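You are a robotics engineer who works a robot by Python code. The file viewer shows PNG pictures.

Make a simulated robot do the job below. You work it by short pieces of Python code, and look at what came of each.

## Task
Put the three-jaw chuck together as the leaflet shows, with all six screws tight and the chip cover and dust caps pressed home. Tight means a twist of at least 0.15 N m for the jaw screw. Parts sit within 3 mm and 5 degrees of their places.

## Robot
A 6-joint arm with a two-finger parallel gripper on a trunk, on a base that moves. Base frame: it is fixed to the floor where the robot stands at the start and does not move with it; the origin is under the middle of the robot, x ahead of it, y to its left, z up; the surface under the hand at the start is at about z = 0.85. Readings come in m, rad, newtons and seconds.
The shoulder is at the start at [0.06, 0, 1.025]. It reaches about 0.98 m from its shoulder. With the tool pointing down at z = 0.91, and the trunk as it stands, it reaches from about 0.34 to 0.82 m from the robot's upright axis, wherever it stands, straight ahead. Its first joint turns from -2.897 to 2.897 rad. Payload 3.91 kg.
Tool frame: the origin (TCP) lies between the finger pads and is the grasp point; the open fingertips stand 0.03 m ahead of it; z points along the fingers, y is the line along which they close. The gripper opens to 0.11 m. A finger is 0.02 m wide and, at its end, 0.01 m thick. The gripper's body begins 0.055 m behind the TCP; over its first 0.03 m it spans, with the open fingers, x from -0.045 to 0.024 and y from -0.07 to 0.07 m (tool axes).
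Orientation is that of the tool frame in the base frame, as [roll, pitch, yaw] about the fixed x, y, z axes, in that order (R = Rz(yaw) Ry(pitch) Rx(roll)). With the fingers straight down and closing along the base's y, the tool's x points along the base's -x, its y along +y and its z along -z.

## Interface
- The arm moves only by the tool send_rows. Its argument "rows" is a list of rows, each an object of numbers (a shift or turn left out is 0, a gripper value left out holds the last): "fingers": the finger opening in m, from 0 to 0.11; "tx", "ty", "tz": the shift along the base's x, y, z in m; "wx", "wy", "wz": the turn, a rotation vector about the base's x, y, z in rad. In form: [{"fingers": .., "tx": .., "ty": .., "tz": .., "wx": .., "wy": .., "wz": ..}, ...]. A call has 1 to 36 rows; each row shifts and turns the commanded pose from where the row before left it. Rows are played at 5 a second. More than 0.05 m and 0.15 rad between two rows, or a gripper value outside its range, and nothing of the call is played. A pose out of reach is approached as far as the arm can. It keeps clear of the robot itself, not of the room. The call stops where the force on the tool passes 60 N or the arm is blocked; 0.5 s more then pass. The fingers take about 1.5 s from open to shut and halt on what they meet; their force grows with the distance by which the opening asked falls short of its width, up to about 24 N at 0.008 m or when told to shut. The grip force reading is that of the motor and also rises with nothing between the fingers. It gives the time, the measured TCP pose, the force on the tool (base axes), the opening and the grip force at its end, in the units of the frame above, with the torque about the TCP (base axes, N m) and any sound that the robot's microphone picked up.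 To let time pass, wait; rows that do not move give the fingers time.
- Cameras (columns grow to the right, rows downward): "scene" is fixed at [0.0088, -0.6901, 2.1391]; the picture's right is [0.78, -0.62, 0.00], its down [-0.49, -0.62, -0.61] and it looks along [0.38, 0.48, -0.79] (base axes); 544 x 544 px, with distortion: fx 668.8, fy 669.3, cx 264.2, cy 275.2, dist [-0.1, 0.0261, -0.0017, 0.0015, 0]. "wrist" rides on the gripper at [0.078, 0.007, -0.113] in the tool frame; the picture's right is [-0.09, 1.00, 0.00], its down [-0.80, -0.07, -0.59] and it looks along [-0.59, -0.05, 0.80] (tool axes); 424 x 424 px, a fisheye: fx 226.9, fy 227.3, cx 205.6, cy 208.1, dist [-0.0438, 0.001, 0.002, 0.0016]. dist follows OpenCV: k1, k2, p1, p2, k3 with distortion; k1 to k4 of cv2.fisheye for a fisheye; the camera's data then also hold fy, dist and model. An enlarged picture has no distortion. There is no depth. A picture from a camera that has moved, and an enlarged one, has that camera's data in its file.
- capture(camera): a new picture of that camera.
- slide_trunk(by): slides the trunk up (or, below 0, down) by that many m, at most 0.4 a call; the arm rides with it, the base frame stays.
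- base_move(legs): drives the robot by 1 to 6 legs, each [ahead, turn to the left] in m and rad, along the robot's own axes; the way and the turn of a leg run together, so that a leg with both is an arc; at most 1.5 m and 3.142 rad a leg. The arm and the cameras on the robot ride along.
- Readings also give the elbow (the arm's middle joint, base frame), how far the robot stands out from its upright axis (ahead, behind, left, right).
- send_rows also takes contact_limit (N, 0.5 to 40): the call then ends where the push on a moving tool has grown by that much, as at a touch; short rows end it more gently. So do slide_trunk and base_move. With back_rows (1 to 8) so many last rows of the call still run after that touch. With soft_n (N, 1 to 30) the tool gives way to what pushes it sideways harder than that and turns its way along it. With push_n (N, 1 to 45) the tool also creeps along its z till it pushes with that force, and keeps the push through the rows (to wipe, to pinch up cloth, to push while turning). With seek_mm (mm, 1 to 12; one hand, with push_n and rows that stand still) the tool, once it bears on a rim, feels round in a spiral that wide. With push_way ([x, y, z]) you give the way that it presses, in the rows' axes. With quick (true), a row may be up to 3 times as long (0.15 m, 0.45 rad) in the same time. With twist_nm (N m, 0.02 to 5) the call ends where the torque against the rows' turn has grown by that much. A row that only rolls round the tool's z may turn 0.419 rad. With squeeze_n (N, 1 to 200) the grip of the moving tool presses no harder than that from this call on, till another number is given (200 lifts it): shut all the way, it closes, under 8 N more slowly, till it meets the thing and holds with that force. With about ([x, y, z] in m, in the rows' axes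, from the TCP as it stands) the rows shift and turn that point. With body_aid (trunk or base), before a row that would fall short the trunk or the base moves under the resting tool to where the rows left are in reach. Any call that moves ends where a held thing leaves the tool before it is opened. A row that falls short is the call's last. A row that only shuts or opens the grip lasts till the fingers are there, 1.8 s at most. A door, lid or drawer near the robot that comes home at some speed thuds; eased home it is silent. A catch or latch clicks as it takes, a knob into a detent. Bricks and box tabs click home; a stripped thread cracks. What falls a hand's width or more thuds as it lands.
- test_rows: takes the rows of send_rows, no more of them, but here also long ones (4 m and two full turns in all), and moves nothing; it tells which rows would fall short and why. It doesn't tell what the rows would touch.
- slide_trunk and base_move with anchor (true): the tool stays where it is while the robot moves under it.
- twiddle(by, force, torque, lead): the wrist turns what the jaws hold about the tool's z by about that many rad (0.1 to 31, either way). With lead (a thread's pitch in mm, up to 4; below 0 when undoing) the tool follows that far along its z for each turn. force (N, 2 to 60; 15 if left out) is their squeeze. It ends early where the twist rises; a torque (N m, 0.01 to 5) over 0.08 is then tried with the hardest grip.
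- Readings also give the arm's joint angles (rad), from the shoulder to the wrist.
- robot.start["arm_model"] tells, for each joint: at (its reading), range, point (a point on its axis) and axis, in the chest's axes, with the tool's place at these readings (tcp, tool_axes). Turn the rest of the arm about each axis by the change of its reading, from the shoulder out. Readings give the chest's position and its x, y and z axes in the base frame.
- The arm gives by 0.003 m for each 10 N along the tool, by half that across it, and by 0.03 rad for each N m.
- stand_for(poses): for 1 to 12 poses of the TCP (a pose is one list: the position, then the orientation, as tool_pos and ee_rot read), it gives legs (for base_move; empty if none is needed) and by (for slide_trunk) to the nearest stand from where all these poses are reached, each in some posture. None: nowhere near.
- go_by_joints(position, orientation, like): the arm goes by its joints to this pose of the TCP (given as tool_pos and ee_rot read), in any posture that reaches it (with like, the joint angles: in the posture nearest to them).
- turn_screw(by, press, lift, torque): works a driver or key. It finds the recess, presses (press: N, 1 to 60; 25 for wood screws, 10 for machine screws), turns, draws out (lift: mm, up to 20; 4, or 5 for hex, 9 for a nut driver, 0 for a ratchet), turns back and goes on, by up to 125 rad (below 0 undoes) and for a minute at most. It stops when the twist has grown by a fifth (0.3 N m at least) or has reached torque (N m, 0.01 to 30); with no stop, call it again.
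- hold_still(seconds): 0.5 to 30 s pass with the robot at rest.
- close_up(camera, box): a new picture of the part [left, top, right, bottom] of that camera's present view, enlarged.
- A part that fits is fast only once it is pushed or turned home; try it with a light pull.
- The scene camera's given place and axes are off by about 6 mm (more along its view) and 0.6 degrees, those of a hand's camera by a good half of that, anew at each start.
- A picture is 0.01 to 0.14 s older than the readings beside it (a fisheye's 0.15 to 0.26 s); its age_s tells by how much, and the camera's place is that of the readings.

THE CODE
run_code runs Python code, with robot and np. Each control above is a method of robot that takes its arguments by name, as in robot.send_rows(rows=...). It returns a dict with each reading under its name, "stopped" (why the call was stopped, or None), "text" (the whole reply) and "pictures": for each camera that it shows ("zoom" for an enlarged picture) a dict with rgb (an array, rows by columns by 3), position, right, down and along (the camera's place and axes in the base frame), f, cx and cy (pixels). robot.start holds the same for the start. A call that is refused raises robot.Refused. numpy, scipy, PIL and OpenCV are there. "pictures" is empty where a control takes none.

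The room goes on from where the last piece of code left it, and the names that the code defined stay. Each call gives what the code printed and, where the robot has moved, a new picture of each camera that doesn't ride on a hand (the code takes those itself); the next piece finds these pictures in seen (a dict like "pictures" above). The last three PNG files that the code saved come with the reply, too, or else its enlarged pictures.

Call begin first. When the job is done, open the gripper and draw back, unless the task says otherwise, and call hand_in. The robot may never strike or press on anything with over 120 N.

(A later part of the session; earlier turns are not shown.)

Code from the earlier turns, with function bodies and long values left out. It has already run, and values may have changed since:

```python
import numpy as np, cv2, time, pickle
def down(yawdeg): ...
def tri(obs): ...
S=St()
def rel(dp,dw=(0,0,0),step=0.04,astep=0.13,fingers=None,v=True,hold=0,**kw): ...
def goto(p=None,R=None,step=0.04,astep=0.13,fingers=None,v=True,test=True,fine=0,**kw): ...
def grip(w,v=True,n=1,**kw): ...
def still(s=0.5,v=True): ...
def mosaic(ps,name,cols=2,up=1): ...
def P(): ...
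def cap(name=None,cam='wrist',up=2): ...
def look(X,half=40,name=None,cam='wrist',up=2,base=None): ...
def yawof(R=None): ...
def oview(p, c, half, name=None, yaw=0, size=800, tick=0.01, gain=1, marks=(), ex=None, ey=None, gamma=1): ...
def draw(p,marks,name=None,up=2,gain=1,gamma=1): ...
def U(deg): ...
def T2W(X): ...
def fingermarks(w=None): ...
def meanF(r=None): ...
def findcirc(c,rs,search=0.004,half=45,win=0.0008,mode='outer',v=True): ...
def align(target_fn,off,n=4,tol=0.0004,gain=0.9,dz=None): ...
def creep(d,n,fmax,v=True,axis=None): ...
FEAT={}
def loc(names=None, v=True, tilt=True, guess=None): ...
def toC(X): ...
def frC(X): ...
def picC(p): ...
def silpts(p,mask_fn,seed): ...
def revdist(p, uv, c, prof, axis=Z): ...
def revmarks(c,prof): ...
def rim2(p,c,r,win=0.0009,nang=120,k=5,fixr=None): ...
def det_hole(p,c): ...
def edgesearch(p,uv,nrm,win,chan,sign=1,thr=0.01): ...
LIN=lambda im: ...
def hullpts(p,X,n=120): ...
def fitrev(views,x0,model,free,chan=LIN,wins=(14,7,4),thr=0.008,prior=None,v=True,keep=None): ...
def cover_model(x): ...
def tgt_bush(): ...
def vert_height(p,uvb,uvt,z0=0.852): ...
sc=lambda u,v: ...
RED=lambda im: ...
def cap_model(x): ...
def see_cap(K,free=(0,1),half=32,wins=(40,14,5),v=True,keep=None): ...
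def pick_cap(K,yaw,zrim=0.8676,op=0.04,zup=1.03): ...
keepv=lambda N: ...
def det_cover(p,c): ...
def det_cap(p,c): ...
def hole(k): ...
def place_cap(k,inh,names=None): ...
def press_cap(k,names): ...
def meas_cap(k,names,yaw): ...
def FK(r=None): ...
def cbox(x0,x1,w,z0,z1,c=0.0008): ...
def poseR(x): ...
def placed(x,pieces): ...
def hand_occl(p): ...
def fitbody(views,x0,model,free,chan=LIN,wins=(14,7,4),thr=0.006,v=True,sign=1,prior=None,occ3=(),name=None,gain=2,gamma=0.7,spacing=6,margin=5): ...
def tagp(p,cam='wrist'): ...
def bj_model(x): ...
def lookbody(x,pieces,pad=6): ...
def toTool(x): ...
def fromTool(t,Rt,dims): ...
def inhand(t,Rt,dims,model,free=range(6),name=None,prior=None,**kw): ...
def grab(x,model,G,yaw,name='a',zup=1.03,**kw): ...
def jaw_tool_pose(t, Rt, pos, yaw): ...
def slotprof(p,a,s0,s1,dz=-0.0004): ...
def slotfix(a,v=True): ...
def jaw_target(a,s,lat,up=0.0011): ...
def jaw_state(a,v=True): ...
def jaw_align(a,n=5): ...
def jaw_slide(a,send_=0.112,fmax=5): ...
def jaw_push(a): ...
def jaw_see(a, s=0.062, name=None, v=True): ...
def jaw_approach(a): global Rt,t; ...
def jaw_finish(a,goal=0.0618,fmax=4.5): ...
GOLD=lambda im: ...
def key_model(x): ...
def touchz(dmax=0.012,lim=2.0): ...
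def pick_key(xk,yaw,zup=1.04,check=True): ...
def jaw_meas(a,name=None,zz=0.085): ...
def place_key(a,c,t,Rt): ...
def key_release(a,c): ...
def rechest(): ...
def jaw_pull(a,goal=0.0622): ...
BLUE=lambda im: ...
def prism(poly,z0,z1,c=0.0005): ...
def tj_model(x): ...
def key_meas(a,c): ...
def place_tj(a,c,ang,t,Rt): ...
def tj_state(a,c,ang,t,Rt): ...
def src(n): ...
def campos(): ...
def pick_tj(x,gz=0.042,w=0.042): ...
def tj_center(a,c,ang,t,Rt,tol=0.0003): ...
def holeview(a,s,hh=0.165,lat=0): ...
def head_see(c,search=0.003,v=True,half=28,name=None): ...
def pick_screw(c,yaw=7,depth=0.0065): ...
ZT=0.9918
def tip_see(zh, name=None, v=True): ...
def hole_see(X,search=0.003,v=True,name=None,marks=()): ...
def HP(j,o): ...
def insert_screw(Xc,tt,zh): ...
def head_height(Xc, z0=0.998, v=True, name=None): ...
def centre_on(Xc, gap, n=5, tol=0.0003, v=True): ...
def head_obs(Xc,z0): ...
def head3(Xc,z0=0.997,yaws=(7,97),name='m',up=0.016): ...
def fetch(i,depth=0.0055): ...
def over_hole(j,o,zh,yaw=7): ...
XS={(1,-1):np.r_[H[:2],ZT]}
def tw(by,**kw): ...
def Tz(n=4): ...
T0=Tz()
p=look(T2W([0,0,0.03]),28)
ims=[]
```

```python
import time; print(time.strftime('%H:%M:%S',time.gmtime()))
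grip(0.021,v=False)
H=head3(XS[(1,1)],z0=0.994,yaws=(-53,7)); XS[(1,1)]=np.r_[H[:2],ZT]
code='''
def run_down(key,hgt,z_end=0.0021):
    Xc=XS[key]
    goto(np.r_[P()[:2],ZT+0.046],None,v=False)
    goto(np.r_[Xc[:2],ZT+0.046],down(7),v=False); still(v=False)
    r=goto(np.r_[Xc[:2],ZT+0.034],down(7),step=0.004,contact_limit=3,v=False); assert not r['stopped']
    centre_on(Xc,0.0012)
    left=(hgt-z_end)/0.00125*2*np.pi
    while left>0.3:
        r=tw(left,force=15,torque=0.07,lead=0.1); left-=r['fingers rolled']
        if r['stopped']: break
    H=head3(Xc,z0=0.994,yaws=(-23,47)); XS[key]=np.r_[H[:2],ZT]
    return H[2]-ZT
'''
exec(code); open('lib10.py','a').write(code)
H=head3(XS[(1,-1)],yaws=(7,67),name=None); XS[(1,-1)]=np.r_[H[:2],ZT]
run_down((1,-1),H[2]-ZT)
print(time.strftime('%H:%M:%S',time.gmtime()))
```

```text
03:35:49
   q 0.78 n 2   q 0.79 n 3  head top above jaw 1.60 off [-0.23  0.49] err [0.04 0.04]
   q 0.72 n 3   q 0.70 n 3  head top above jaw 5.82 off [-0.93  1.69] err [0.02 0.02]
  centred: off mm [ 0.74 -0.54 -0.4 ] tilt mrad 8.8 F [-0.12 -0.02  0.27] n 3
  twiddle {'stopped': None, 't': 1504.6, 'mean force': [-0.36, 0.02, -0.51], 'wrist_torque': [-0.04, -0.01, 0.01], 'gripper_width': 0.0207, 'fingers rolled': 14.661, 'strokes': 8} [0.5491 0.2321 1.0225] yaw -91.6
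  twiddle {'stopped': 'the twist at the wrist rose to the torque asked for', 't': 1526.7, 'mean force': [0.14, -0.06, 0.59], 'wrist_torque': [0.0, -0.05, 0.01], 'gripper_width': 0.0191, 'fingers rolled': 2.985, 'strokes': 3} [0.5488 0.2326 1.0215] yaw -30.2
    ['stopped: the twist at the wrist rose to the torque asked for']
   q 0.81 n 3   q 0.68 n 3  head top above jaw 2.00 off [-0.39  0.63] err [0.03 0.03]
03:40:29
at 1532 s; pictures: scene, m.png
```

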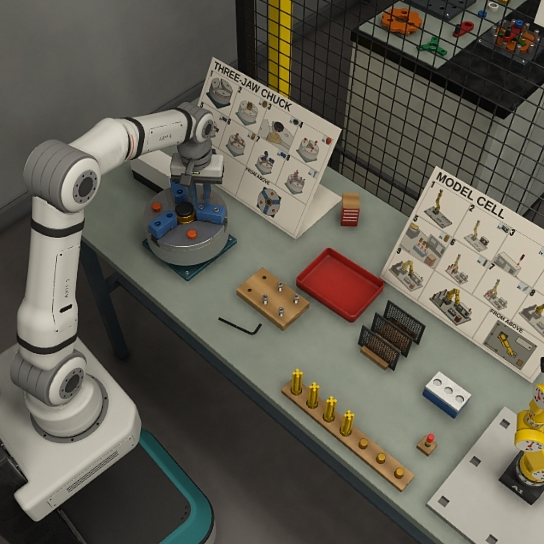

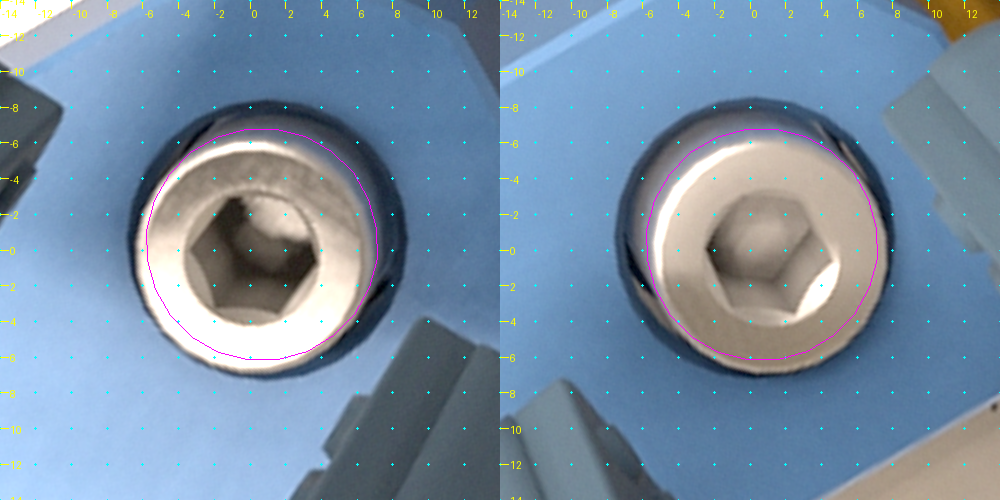

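```python
code='''
def start_screw(i,j,sg,yaw,yaws):
    tt,zh=fetch(i)
    Xc=over_hole(j,sg*0.018,zh,yaw)
    ok,z0=insert_screw(Xc,tt,zh); assert ok
    rel([0,0,0.0008],v=False,hold=2)
    grip(0.020,v=False)
    centre_on(Xc,0.0025)
    r=tw(6.28,force=15,torque=0.2,lead=1.25)
    H=head3(Xc,yaws=yaws)
    XS[(j,sg)]=np.r_[H[:2],ZT]; return H[2]-ZT
'''
exec(code); open('lib10.py','a').write(code)
HH={}
HH[(2,-1)]=start_screw(1,2,-1,37,(37,97))
```

```text
head [ 0.5483 -0.0024  0.8918] r 3.72 q 0.92 score 0.94 rel tool [ 2.3   0.44 39.81]
  head [ 0.5484 -0.0029  0.8918] r 3.72 q 0.91 score 0.92 rel tool [-0.56 -0.89 25.64]
  head [ 0.5483 -0.0029  0.8918] r 3.72 q 0.87 score 0.92 rel tool [ 0.51 -0.13 25.01]
  head [ 0.5486 -0.003   0.8918] r 3.72 q 0.90 score 0.92 rel tool [-0.06  0.57 24.73]
  head [ 0.5489 -0.0021  0.8918] r 3.73 q 0.92 score 0.93 rel tool [-0.2   0.54 25.01]
 t 1546.4 p [ 0.5484 -0.0022  0.9171] yaw 6.79 z [-0.001 -0.001 -1.   ] F [-0.8, -0.4, -0.4] T [0.01, 0.0, -0.03] w 0.0104 g 23.8 stop: None
    mean force: [0.1, -0.15, -0.03]
  head [ 0.5487 -0.0026  0.9604] r 3.74 q 0.94 score 0.91 rel tool [ 0.22  0.21 25.28]
  tip in tool [-0.44 -0.8  62.48] q 1.00
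Traceback (most recent call last):
  File "code147", line 15, in <module>
    HH[(2,-1)]=start_screw(1,2,-1,37,(37,97))
               ~~~~~~~~~~~^^^^^^^^^^^^^^^^^^^
AssertionError
at 1550 s; pictures: scene, a.png
```

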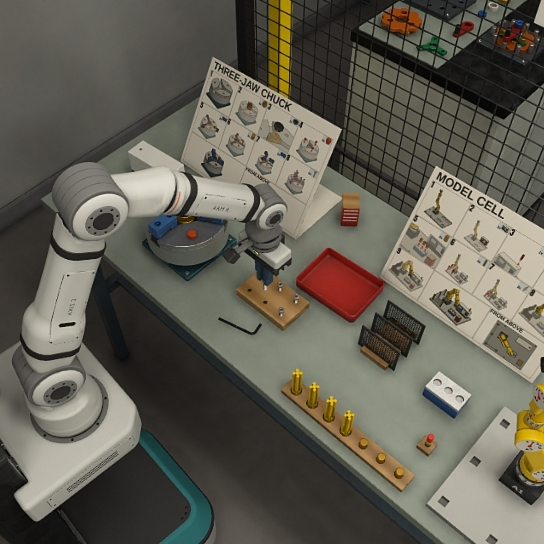

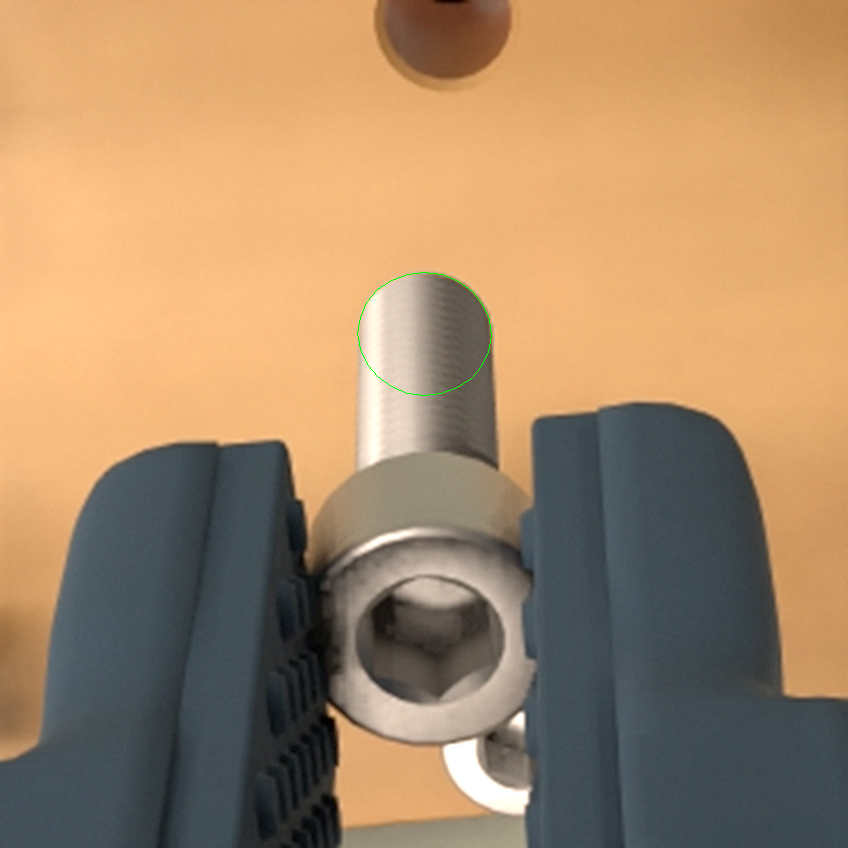

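```python
s_=open('lib10.py').read().replace('0.0105<S.last','0.0095<S.last'); open('lib10.py','w').write(s_); exec(s_)
code='''
def start2(tt,zh,j,sg,yaw,yaws):
    Xc=over_hole(j,sg*0.018,zh,yaw)
    ok,z0=insert_screw(Xc,tt,zh); assert ok
    rel([0,0,0.0008],v=False,hold=2)
    grip(0.020,v=False)
    centre_on(Xc,0.0025)
    r=tw(6.28,force=15,torque=0.2,lead=1.25)
    H=head3(Xc,yaws=yaws)
    XS[(j,sg)]=np.r_[H[:2],ZT]; return H[2]-ZT
'''
exec(code); open('lib10.py','a').write(code)
zh=0.02528; tt,q=tip_see(zh)
HH[(2,-1)]=start2(tt,zh,2,-1,37,(37,97))
```

```text
tip in tool [-0.45 -0.8  62.48] q 1.00
  loc d [-0.42  0.08  0.24] rot [ 0.  -0.1  1.6] res 0.02 [('c0', 10.5, 1.0), ('c2', 10.5, 1.0), ('c1', 10.5, 1.0)]
  hole [0.5376 0.3067 0.992 ] r 7.85 q 0.86 score 0.69
  hole vs expected [-0.24 -0.17  0.  ]
  align d mm [ 0.19 -0.52  0.  ] gap -0.6
  align d mm [-0.94  0.14  0.  ] gap -0.7
  align d mm [0.43 0.36 0.  ] gap 0.0
  align d mm [-0.3  -0.51  0.  ] gap 0.0
  rim at cbore floor 1.0493, tip at base jaw 1.0256
   p [0.5376 0.3074 1.053 ] F [-0.01  0.19 -0.42] w 0.0104 []
   p [0.5376 0.3074 1.0514] F [ 0.07  0.09 -0.35] w 0.0104 []
   p [0.5373 0.3073 1.049 ] F [-0.19  0.13 -0.01] w 0.0104 []
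   p [0.5368 0.307  1.0462] F [ 0.02 -0.02  0.01] w 0.0104 []
   p [0.5364 0.3068 1.0444] F [ 0.06 -0.37  0.3 ] w 0.0104 []
   p [0.5385 0.3074 1.0312] [ 0.24  0.15 -0.32]
   p [0.5387 0.3074 1.0293] F [-0.08  0.05 -0.41] w 0.0104 []
   p [0.5386 0.3074 1.0276] F [-0.16  0.23 -0.42] w 0.0104 []
   p [0.5389 0.3063 1.0269] F [ 0.04 -0.14 -0.53] w 0.0104 []
   p [0.5393 0.3065 1.0255] F [ 0.07 -0.23 -0.42] w 0.0104 []
   p [0.5387 0.3061 1.0249] F [ 0.23 -1.48  2.06] w 0.0104 []
  tip below base-jaw top mm 0.37 axis off [1.23 0.14]
  centred: off mm [0.12 0.04 0.32] tilt mrad 2.4 F [0.06 0.02 0.11] n 3
  twiddle {'stopped': None, 't': 1599.6, 'mean force': [-0.29, -0.2, -0.18], 'wrist_torque': [0.01, -0.02, 0.02], 'gripper_width': 0.0189, 'fingers rolled': 6.283, 'strokes': 4} [0.5392 0.3071 1.0239] yaw 36.6
   q 0.77 n 3   q 0.64 n 3  head top above jaw 5.50 off [1.1  0.19] err [0.23 0.23]
at 1604 s; pictures: scene, b.png, m.png
```

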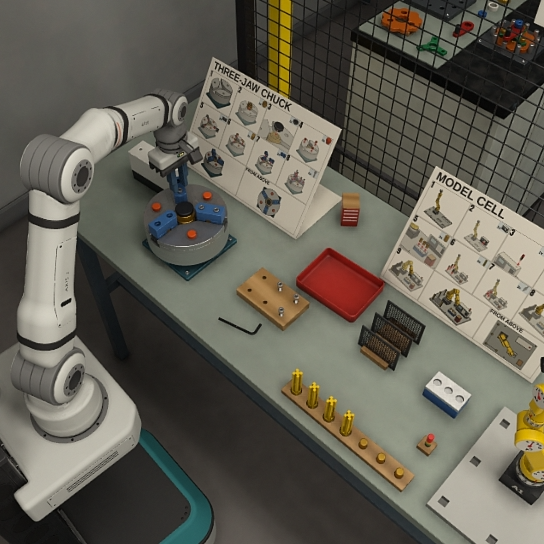

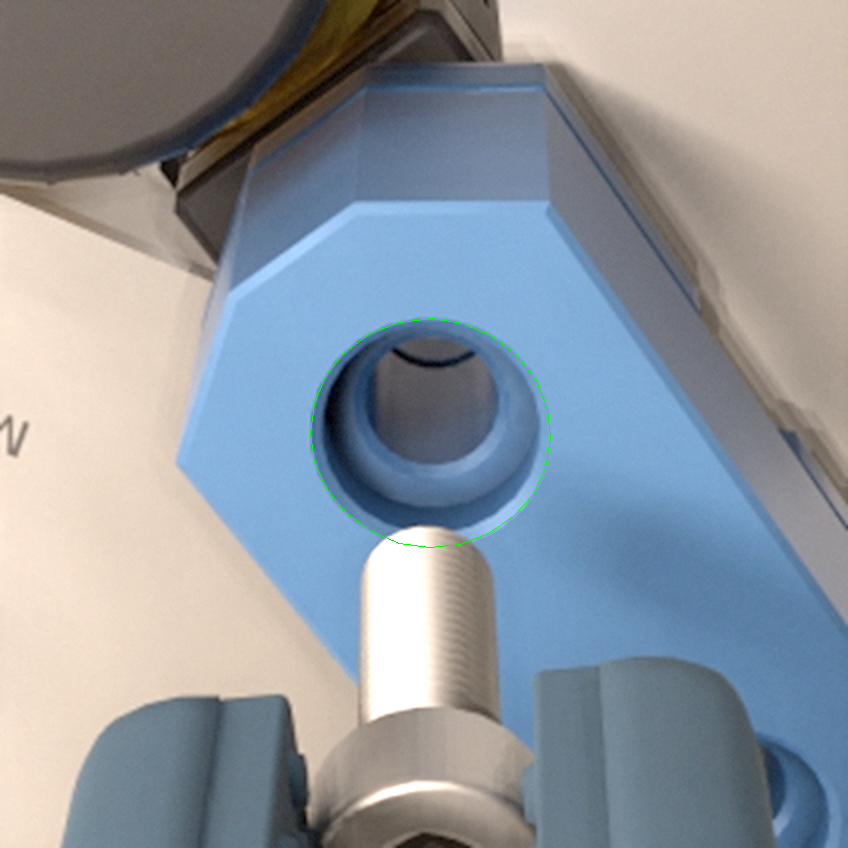

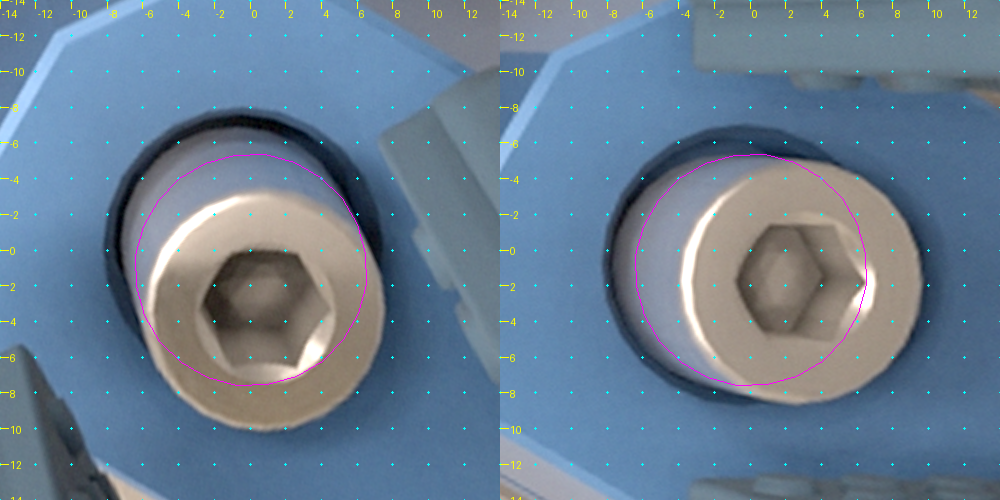

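```python
HH[(2,1)]=start_screw(4,2,1,37,(37,97))
```

```text
head [0.5986 0.0039 0.8918] r 3.73 q 0.90 score 0.93 rel tool [ 1.32  0.4  37.65]
  head [0.5977 0.0038 0.8918] r 3.71 q 0.93 score 0.92 rel tool [-0.23 -0.28 24.24]
 t 1616.8 p [0.5984 0.0039 0.9166] yaw 6.93 z [-0.003  0.003 -1.   ] F [0.1, 0.2, -0.2] T [-0.03, -0.05, -0.03] w 0.0116 g 23.4 stop: None
    mean force: [0.26, -0.19, 0.18]
  head [0.5976 0.0037 0.9601] r 3.73 q 0.92 score 0.91 rel tool [-0.57  0.08 24.83]
  tip in tool [-1.14 -0.69 62.03] q 0.95
  loc d [-0.4   0.44 -0.07] rot [ 0.  -0.1  1.3] res 0.02 [('c0', 10.5, 1.0), ('c2', 10.5, 1.0), ('c1', 10.5, 1.0)]
  hole [0.5524 0.3404 0.9917] r 7.85 q 0.91 score 0.85
  hole vs expected [ 0.37  0.04 -0.  ]
  align d mm [-0.52 -0.13  0.  ] gap 0.5
  align d mm [ 0.69 -0.15  0.  ] gap 0.0
  align d mm [-0.37  0.5   0.  ] gap 0.8
  align d mm [-0.56  0.41  0.  ] gap 0.5
  rim at cbore floor 1.0481, tip at base jaw 1.0244
   p [0.5515 0.3403 1.0523] F [-0.23 -0.09 -0.14] w 0.0116 []
   p [0.5515 0.3404 1.051 ] F [-0.41  0.29 -0.4 ] w 0.0116 []
   p [0.5518 0.3405 1.0477] F [-0.13 -0.01 -0.36] w 0.0116 []
   p [0.5525 0.3396 1.0469] F [0.22 0.01 0.12] w 0.0116 []
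   p [0.5513 0.3403 1.0444] F [ 0.17  0.13 -0.53] w 0.0116 []
   p [0.5508 0.34   1.0285] [-0.04 -0.08  0.07]
   p [0.5511 0.3401 1.0272] F [-0.21  0.11 -0.41] w 0.0116 []
   p [0.5511 0.3401 1.0269] F [-0.04  0.11 -0.12] w 0.0116 []
   p [0.5511 0.3401 1.025 ] F [ 0.22  0.09 -0.33] w 0.0116 []
   p [0.5513 0.3401 1.0236] F [1.08 0.4  0.61] w 0.0116 []
   p [0.5516 0.3395 1.0236] F [1.96 1.66 2.76] w 0.0116 []
  tip below base-jaw top mm 1.24 axis off [-0.3  -0.18]
  centred: off mm [0.98 0.36 0.5 ] tilt mrad 4.6 F [-0.08 -0.4   0.26] n 2
  twiddle {'stopped': None, 't': 1669.8, 'mean force': [-0.06, -0.33, -0.54], 'wrist_torque': [0.03, -0.02, -0.06], 'gripper_width': 0.019, 'fingers rolled': 6.283, 'strokes': 4} [0.5528 0.3402 1.0241] yaw 37.0
   q 0.76 n 2   q 0.70 n 2  head top above jaw 6.08 off [0.78 0.18] err [0.02 0.02]
at 1675 s; pictures: scene, a.png, b.png, m.png
```

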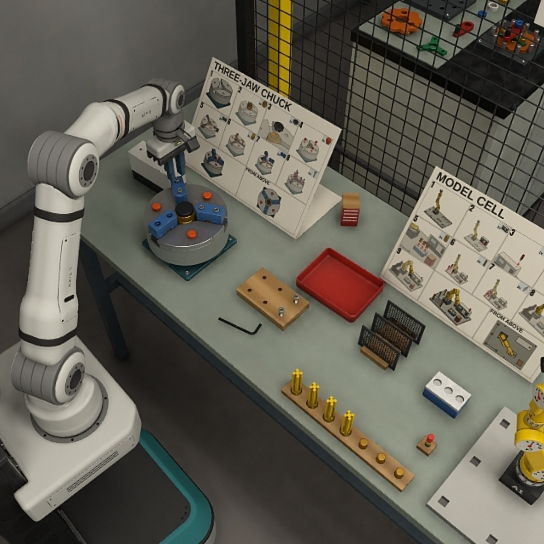

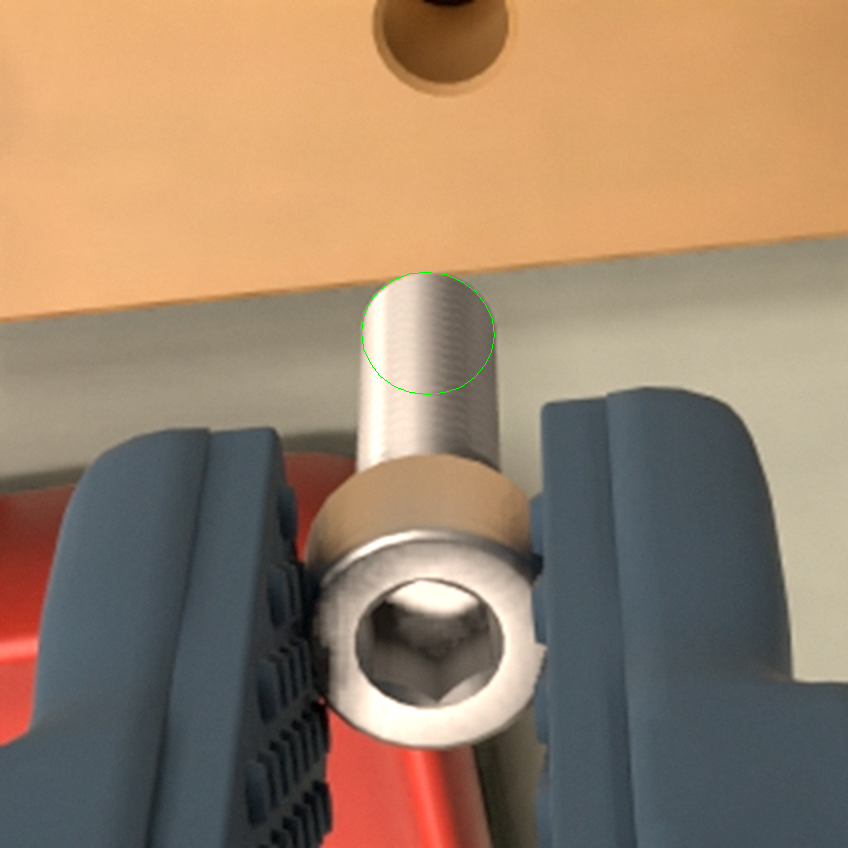

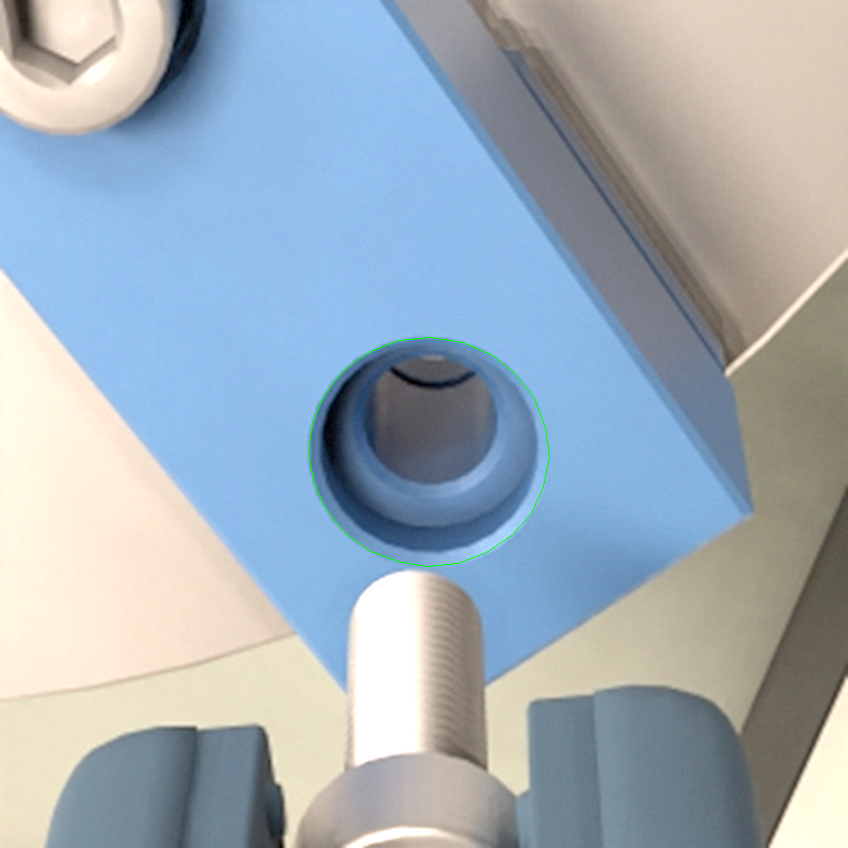

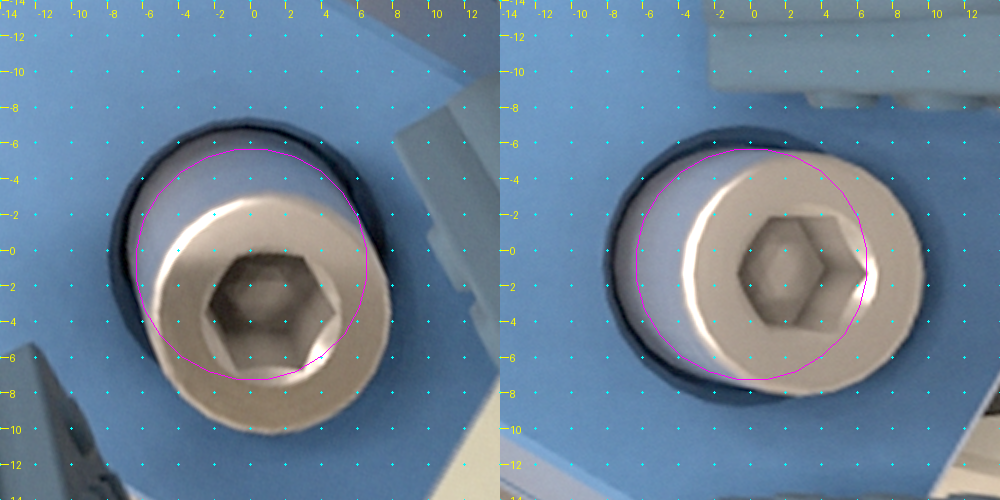

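```python
code='''
def run_down(key,yaw,yaws,z_end=0.0020):
    Xc=XS[key]
    H=head3(Xc,z0=0.997,yaws=yaws[::-1],name=None); Xc=np.r_[H[:2],ZT]; hgt=H[2]-ZT
    goto(np.r_[Xc[:2],ZT+0.046],down(yaw),v=False); still(v=False)
    r=goto(np.r_[Xc[:2],ZT+0.034],down(yaw),step=0.004,contact_limit=3,v=False); assert not r['stopped']
    centre_on(Xc,0.0012,n=7)
    left=(hgt-z_end)/0.00125*2*np.pi
    while left>0.5:
        r=tw(left,force=15,torque=0.2,lead=0.1); left-=r['fingers rolled']
        if r['stopped']: break
    goto(np.r_[P()[:2],ZT+0.046],None,v=False)
    # unwind the wrist the way it came
    q7=S.last['joint angles'][6]
    if q7>1.2: rel([0,0,0],[0,0,q7-0.3],v=False)
    H=head3(Xc,z0=0.994,yaws=yaws); XS[key]=np.r_[H[:2],ZT]
    HH[key]=H[2]-ZT
'''
exec(code); open('lib10.py','a').write(code)
run_down((2,1),37,(37,97))
run_down((2,-1),37,(37,97))
```

```text
q 0.71 n 2   q 0.70 n 2  head top above jaw 5.90 off [0.1  0.02] err [0. 0.]
  centred: off mm [ 0.13 -0.08  0.13] tilt mrad 5.9 F [ 0.15 -0.62 -0.18] n 2
  twiddle {'stopped': None, 't': 1748.4, 'mean force': [-0.17, 0.25, 0.06], 'wrist_torque': [-0.01, 0.01, -0.01], 'gripper_width': 0.019, 'fingers rolled': 19.618, 'strokes': 8} [0.5529 0.341  1.0224] yaw -7.9
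   q 0.66 n 2   q 0.70 n 2  head top above jaw 2.13 off [-0.34 -0.03] err [0.38 0.38]
   q 0.70 n 3   q 0.77 n 3  head top above jaw 5.76 off [0.56 0.25] err [0.07 0.07]
  centred: off mm [-0.25  0.13 -0.1 ] tilt mrad 5.7 F [-0.06  0.14 -0.18] n 3
  twiddle {'stopped': 'it turns too hard, or the strokes slip, at about 0.10 N m', 't': 1819.9, 'mean force': [-0.21, -0.14, 0.56], 'wrist_torque': [0.01, 0.01, 0.0], 'gripper_width': 0.0186, 'fingers rolled': 13.771, 'strokes': 7} [0.5394 0.3067 1.0215] yaw -54.3
    ['stopped: it turns too hard, or the strokes slip, at about 0.10 N m']
   q 0.77 n 3   q 0.76 n 3  head top above jaw 2.89 off [-0.15  0.07] err [0.04 0.04]
at 1828 s; pictures: scene, m.png
```

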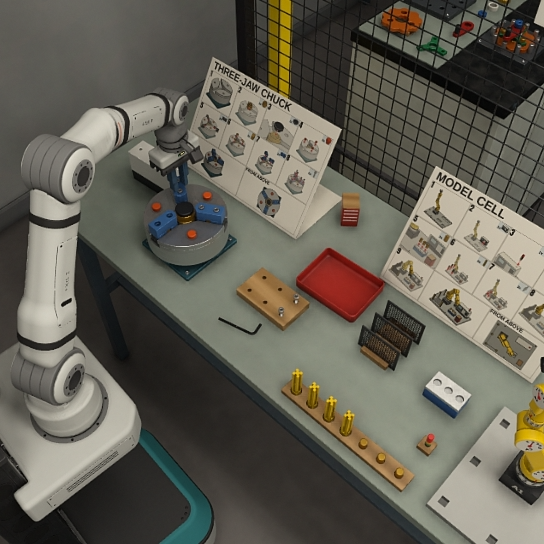

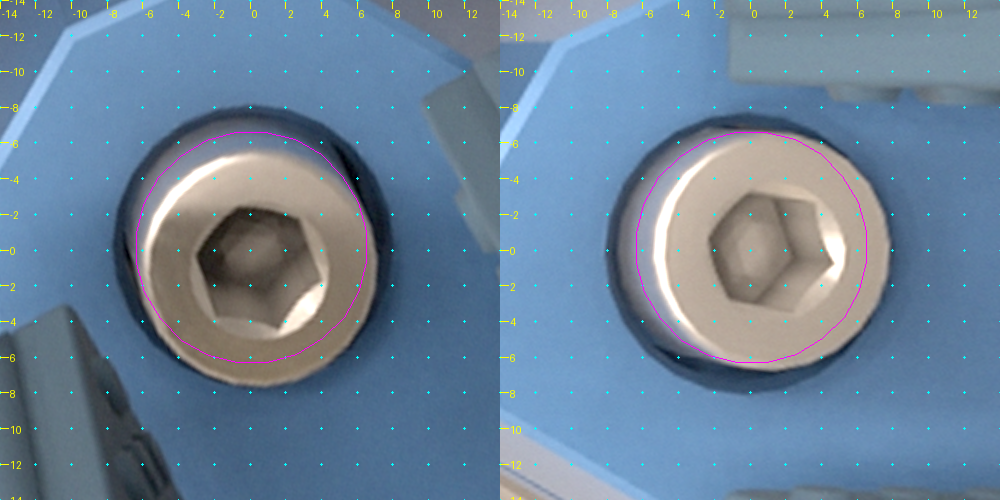

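```python
run_down((2,-1),37,(37,97))
HH[(0,-1)]=start_screw(2,0,-1,100,(100,160))
```

```text
q 0.76 n 3   q 0.78 n 3  head top above jaw 2.90 off [ 0.03 -0.03] err [0.05 0.05]
  centred: off mm [ 0.09 -0.11  0.26] tilt mrad 0.6 F [ 0.36 -0.27  0.31] n 3
  twiddle {'stopped': None, 't': 1853.3, 'mean force': [0.12, 0.14, -0.04], 'wrist_torque': [-0.02, 0.01, 0.01], 'gripper_width': 0.0187, 'fingers rolled': 4.538, 'strokes': 3} [0.5394 0.3076 1.0239] yaw -43.1
   q 0.72 n 3   q 0.68 n 3  head top above jaw 2.19 off [0.72 0.52] err [0.06 0.06]
  head [ 0.5547 -0.0522  0.8918] r 3.72 q 0.88 score 0.93 rel tool [ 0.47 -0.25 38.01]
  head [ 0.556  -0.0527  0.8918] r 3.74 q 0.91 score 0.91 rel tool [-1.67 -0.22 25.18]
  head [ 0.5556 -0.0522  0.8918] r 3.72 q 0.97 score 0.91 rel tool [-0.4  -0.47 24.75]
  head [ 0.5558 -0.0522  0.8918] r 3.72 q 0.93 score 0.92 rel tool [-0.51 -0.49 24.7 ]
  head [ 0.5553 -0.0527  0.8918] r 3.72 q 0.91 score 0.92 rel tool [ 0.44  0.3  25.55]
 t 1876.4 p [ 0.5557 -0.0519  0.9164] yaw 7.01 z [-0.004 -0.001 -1.   ] F [-0.5, 0.9, 1.8] T [-0.02, -0.01, 0.0] w 0.0105 g 23.9 stop: None
    mean force: [-0.15, 0.01, 0.28]
  head [ 0.5539 -0.0527  0.9614] r 3.70 q 0.96 score 0.93 rel tool [ 0.93  0.2  24.6 ]
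  tip in tool [ 0.28  0.03 61.8 ] q 0.93
  loc d [0.46 0.61 0.74] rot [-0.  -0.1  1.1] res 0.02 [('c0', 10.5, 1.0), ('c2', 10.5, 1.0), ('c1', 10.5, 1.0)]
  hole [0.4777 0.2598 0.9925] r 7.86 q 0.82 score 0.59
  hole vs expected [-0.67 -0.6   0.  ]
  align d mm [-1.14  0.72  0.  ] gap 1.5
  align d mm [-0.33  0.15  0.  ] gap 1.0
  rim at cbore floor 1.0480, tip at base jaw 1.0243
   p [0.4774 0.2595 1.0529] F [-0.1   0.41 -0.46] w 0.0105 []
   p [0.4776 0.2597 1.0501] F [-0.01 -0.11  0.09] w 0.0105 []
   p [0.4773 0.2595 1.0483] F [-0.33  0.37 -0.48] w 0.0105 []
   p [0.4779 0.2597 1.047 ] F [-0.06 -0.39 -0.16] w 0.0105 []
   p [0.4776 0.2597 1.0438] F [ 0.16  0.05 -0.2 ] w 0.0105 []
   p [0.4769 0.2593 1.0286] [ 0.12  0.29 -0.49]
   p [0.4759 0.2597 1.0273] F [ 0.25  0.29 -0.22] w 0.0105 []
   p [0.477  0.2593 1.0259] F [ 0.46  0.77 -0.53] w 0.0105 []
   p [0.4772 0.2594 1.0255] F [1.41 2.04 0.25] w 0.0105 []
   p [0.4773 0.2592 1.0241] F [-0.24  0.78  3.08] w 0.0105 []
  tip below base-jaw top mm -0.18 axis off [-0.19  0.32]
  centred: off mm [-0.28 -0.16  0.14] tilt mrad 5.5 F [-0.17  0.    0.06] n 3
  twiddle {'stopped': None, 't': 1921.4, 'mean force': [-0.23, -0.28, 0.1], 'wrist_torque': [-0.02, 0.0, -0.01], 'gripper_width': 0.0188, 'fingers rolled': 6.283, 'strokes': 3} [0.4779 0.2594 1.0231] yaw -79.6
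   q 0.69 n 3   q 0.71 n 3  head top above jaw 5.45 off [0.03 0.44] err [0.03 0.03]
at 1931 s; pictures: scene, a.png, b.png, m.png
```

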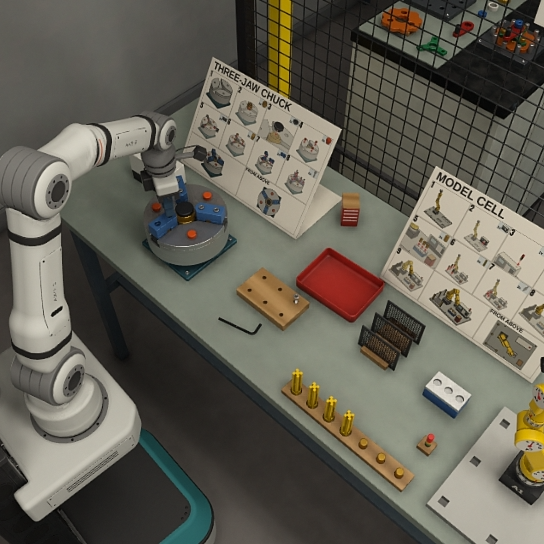

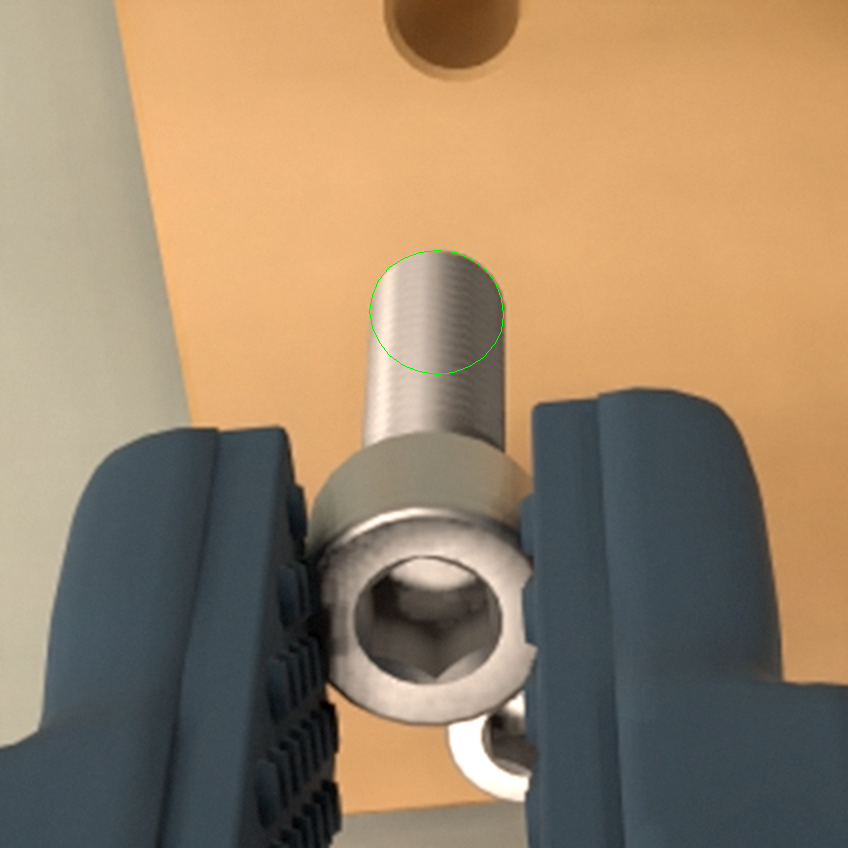

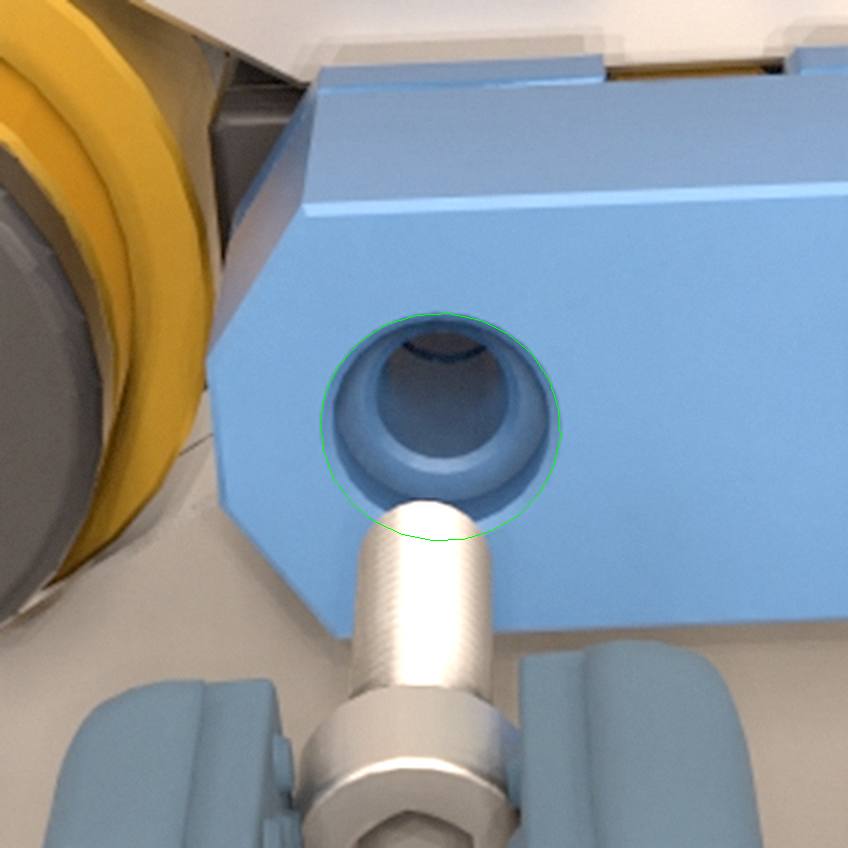

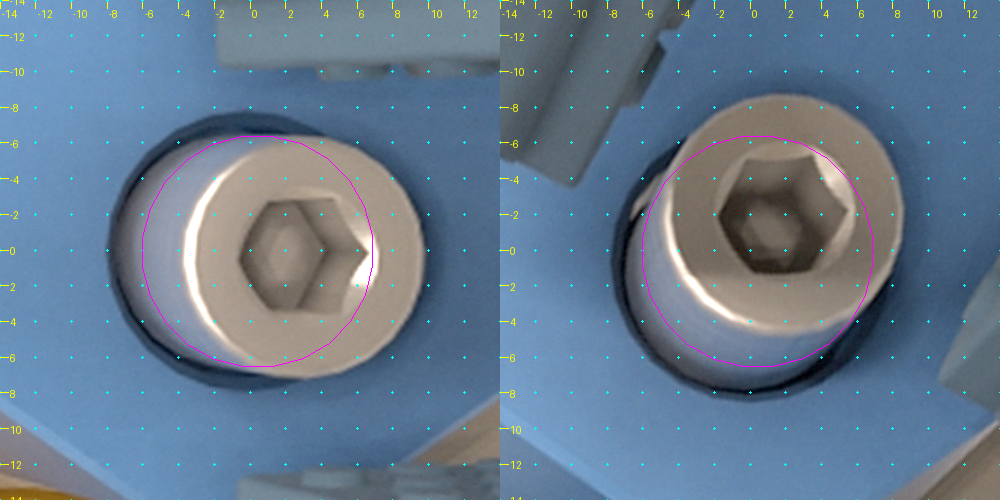

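```python
code='''
def turn_to(y):
    q7=S.last['joint angles'][6]; d=np.radians((y-yawof()+180)%360-180)
    c=[x for x in(d,d-2*np.pi,d+2*np.pi) if abs(q7-x)<2.95]; d=min(c,key=abs)
    if abs(d)>0.5: rel([0,0,0],[0,0,d],v=False)
def head3(Xc,z0=0.997,yaws=(7,97),name='m',up=0.016):
    obs=[]; ims=[]
    for y in yaws:
        goto(np.r_[P()[:2],ZT+0.03+up],None,v=False); turn_to(y)
        goto(np.r_[Xc[:2],ZT+0.03+up],down(y),v=False); still(1.0,v=False)
        pc,uv,q,n=head_obs(Xc,z0); obs.append((pc,uv)); print('   q %.2f n %d'%(q,n),end='')
    H,e=tri(obs)
    for pc,uv in obs:
        ims.append(oview(pc,np.r_[Xc[:2],ZT],0.014,None,yaw=180+7,gain=2,gamma=0.7,tick=0.002,size=500,marks=[np.r_[H[:2],ZT]+0.0065*np.array([U(k) for k in range(0,361,15)])]))
    if name: mosaic(ims,name,cols=len(ims))
    print('  head top above jaw %.2f'%((H[2]-ZT)*1000),'off',((H-Xc)[:2]*1000).round(2),'err',np.round(np.array(e)*1000,2))
    return H
'''
exec(code); open('lib10.py','a').write(code)
goto(np.r_[P()[:2],1.08],None,v=False); turn_to(80)
HH[(0,1)]=start_screw(5,0,1,100,(100,160))
```

```text
head [ 0.6048 -0.0458  0.8918] r 3.71 q 0.86 score 0.95 rel tool [ 0.25 -0.56 38.87]
  head [ 0.6048 -0.0455  0.8918] r 3.71 q 0.90 score 0.93 rel tool [ 0.34  0.3  24.58]
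 t 1945.8 p [ 0.6054 -0.0456  0.9172] yaw 6.99 z [-0.003  0.    -1.   ] F [0.1, -0.2, 0.6] T [-0.04, 0.0, 0.01] w 0.0107 g 24.3 stop: None
    mean force: [0.09, 0.03, 0.34]
  head [ 0.6043 -0.0454  0.9593] r 3.72 q 0.91 score 0.91 rel tool [-0.14  0.1  25.43]
  tip in tool [-0.8  -0.13 62.62] q 0.95
  loc d [-0.59 -0.3  -0.15] rot [0.  0.1 0.3] res 0.01 [('c0', 10.5, 1.0), ('c2', 10.5, 1.0), ('c1', 10.5, 1.0)]
  hole [0.441  0.2544 0.9917] r 7.83 q 0.94 score 0.81
  hole vs expected [-0.67 -0.65 -0.  ]
  align d mm [ 0.33 -0.25  0.  ] gap -1.4
  align d mm [ 0.52 -0.23  0.  ] gap -0.9
  align d mm [ 0.52 -0.24  0.  ] gap -0.9
  align d mm [-0.33  0.31  0.  ] gap -1.3
  rim at cbore floor 1.0495, tip at base jaw 1.0258
   p [0.4412 0.2537 1.0514] F [-0.2   0.27 -0.25] w 0.0106 []
   p [0.4408 0.2536 1.0497] F [-0.21 -0.11 -0.44] w 0.0106 []
   p [0.442  0.2533 1.048 ] F [-0.15  0.43  0.06] w 0.0106 []
   p [0.442  0.2533 1.0466] F [ 0.11 -0.27 -0.22] w 0.0106 []
   p [0.442  0.2531 1.0442] F [ 0.14  0.15 -0.15] w 0.0106 []
   p [0.4413 0.2548 1.0285] [0.46 0.61 0.1 ]
   p [0.4414 0.2549 1.0266] F [ 0.19  0.21 -0.35] w 0.0106 []
   p [0.4419 0.2552 1.0258] F [ 0.05  0.06 -0.04] w 0.0106 []
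   p [0.4419 0.2552 1.0258] F [ 0.24  0.17 -0.24] w 0.0106 []
   p [0.4416 0.2547 1.0248] F [-0.73 -0.16  0.18] w 0.0106 []
   p [0.4419 0.2549 1.0248] F [-0.45 -0.04  3.02] w 0.0106 []
  tip below base-jaw top mm 1.10 axis off [-0.41  0.49]
Traceback (most recent call last):
  File "code152", line 21, in <module>
    HH[(0,1)]=start_screw(5,0,1,100,(100,160))
              ~~~~~~~~~~~^^^^^^^^^^^^^^^^^^^^^
IndexError: index 0 is out of bounds for axis 0 with size 0
at 1972 s; pictures: scene, a.png, b.png
```

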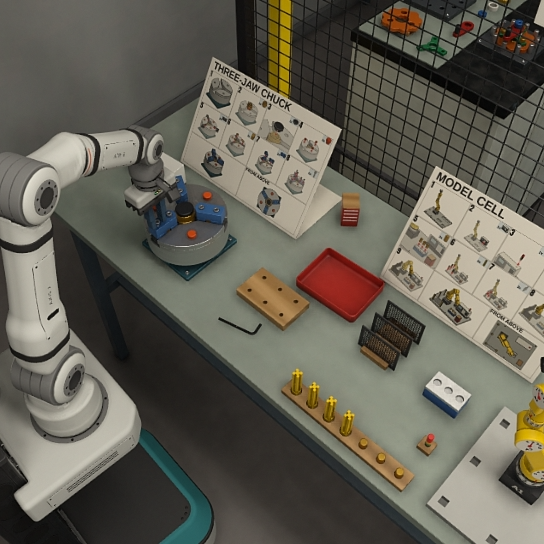

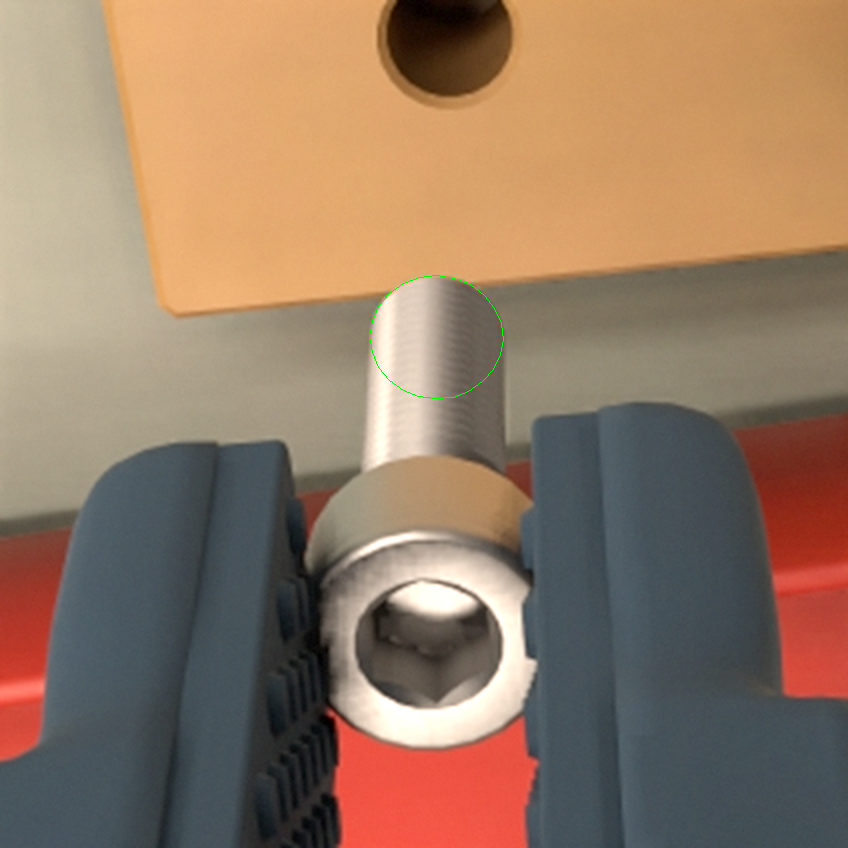

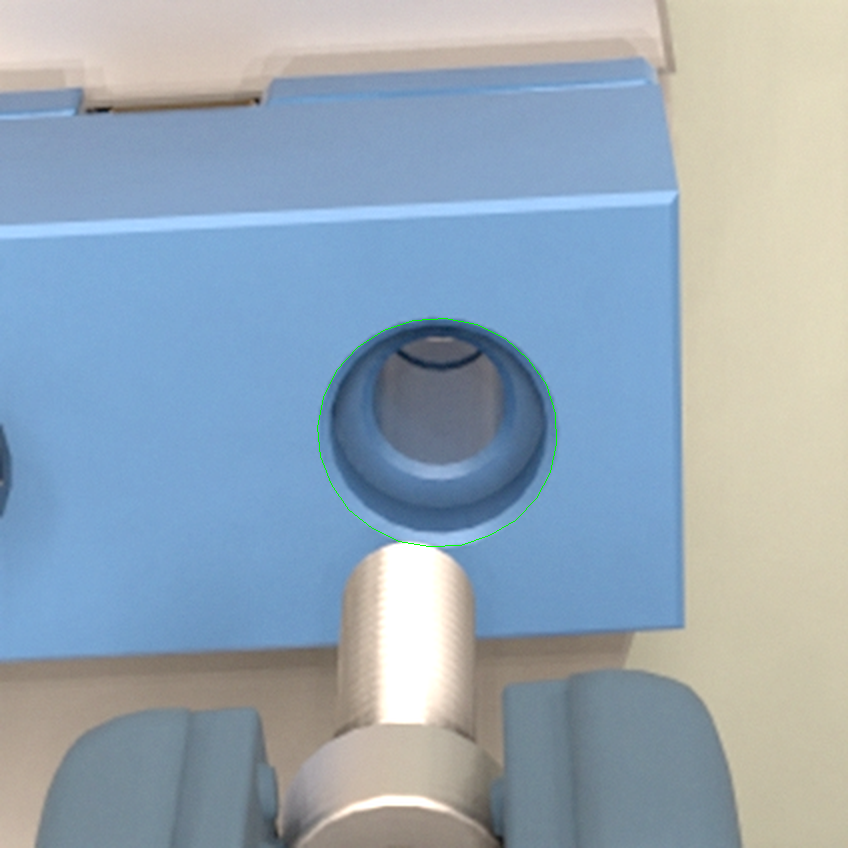

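```python
print(S.last['gripper_width'],P(),yawof())
def guard(f):
    def g(p,c):
        try: return f(p,c)
        except Exception as e: return None
    return g
for n in FEAT:
    if 'det' in FEAT[n] and not FEAT[n].get('guarded'): FEAT[n]['det']=guard(FEAT[n]['det']); FEAT[n]['guarded']=True
cap('w'); loc()
Xc=HP(0,0.018)+np.array([-0.00067,-0.00065,0])
centre_on(Xc,0.0025)
```

```text
0.0198 [0.4413 0.255  1.0241] 99.97057124860355
  loc d [-0.17 -0.12  1.24] rot [ 0.  -0.1  1.3] res 0.01 [('c0', 10.5, 1.0), ('c2', 10.5, 1.0)]
  centred: off mm [ 0.15 -0.84  0.57] tilt mrad 2.1 F [-0.59  0.11 -0.47] n 2
at 1975 s; pictures: scene, w.png
```

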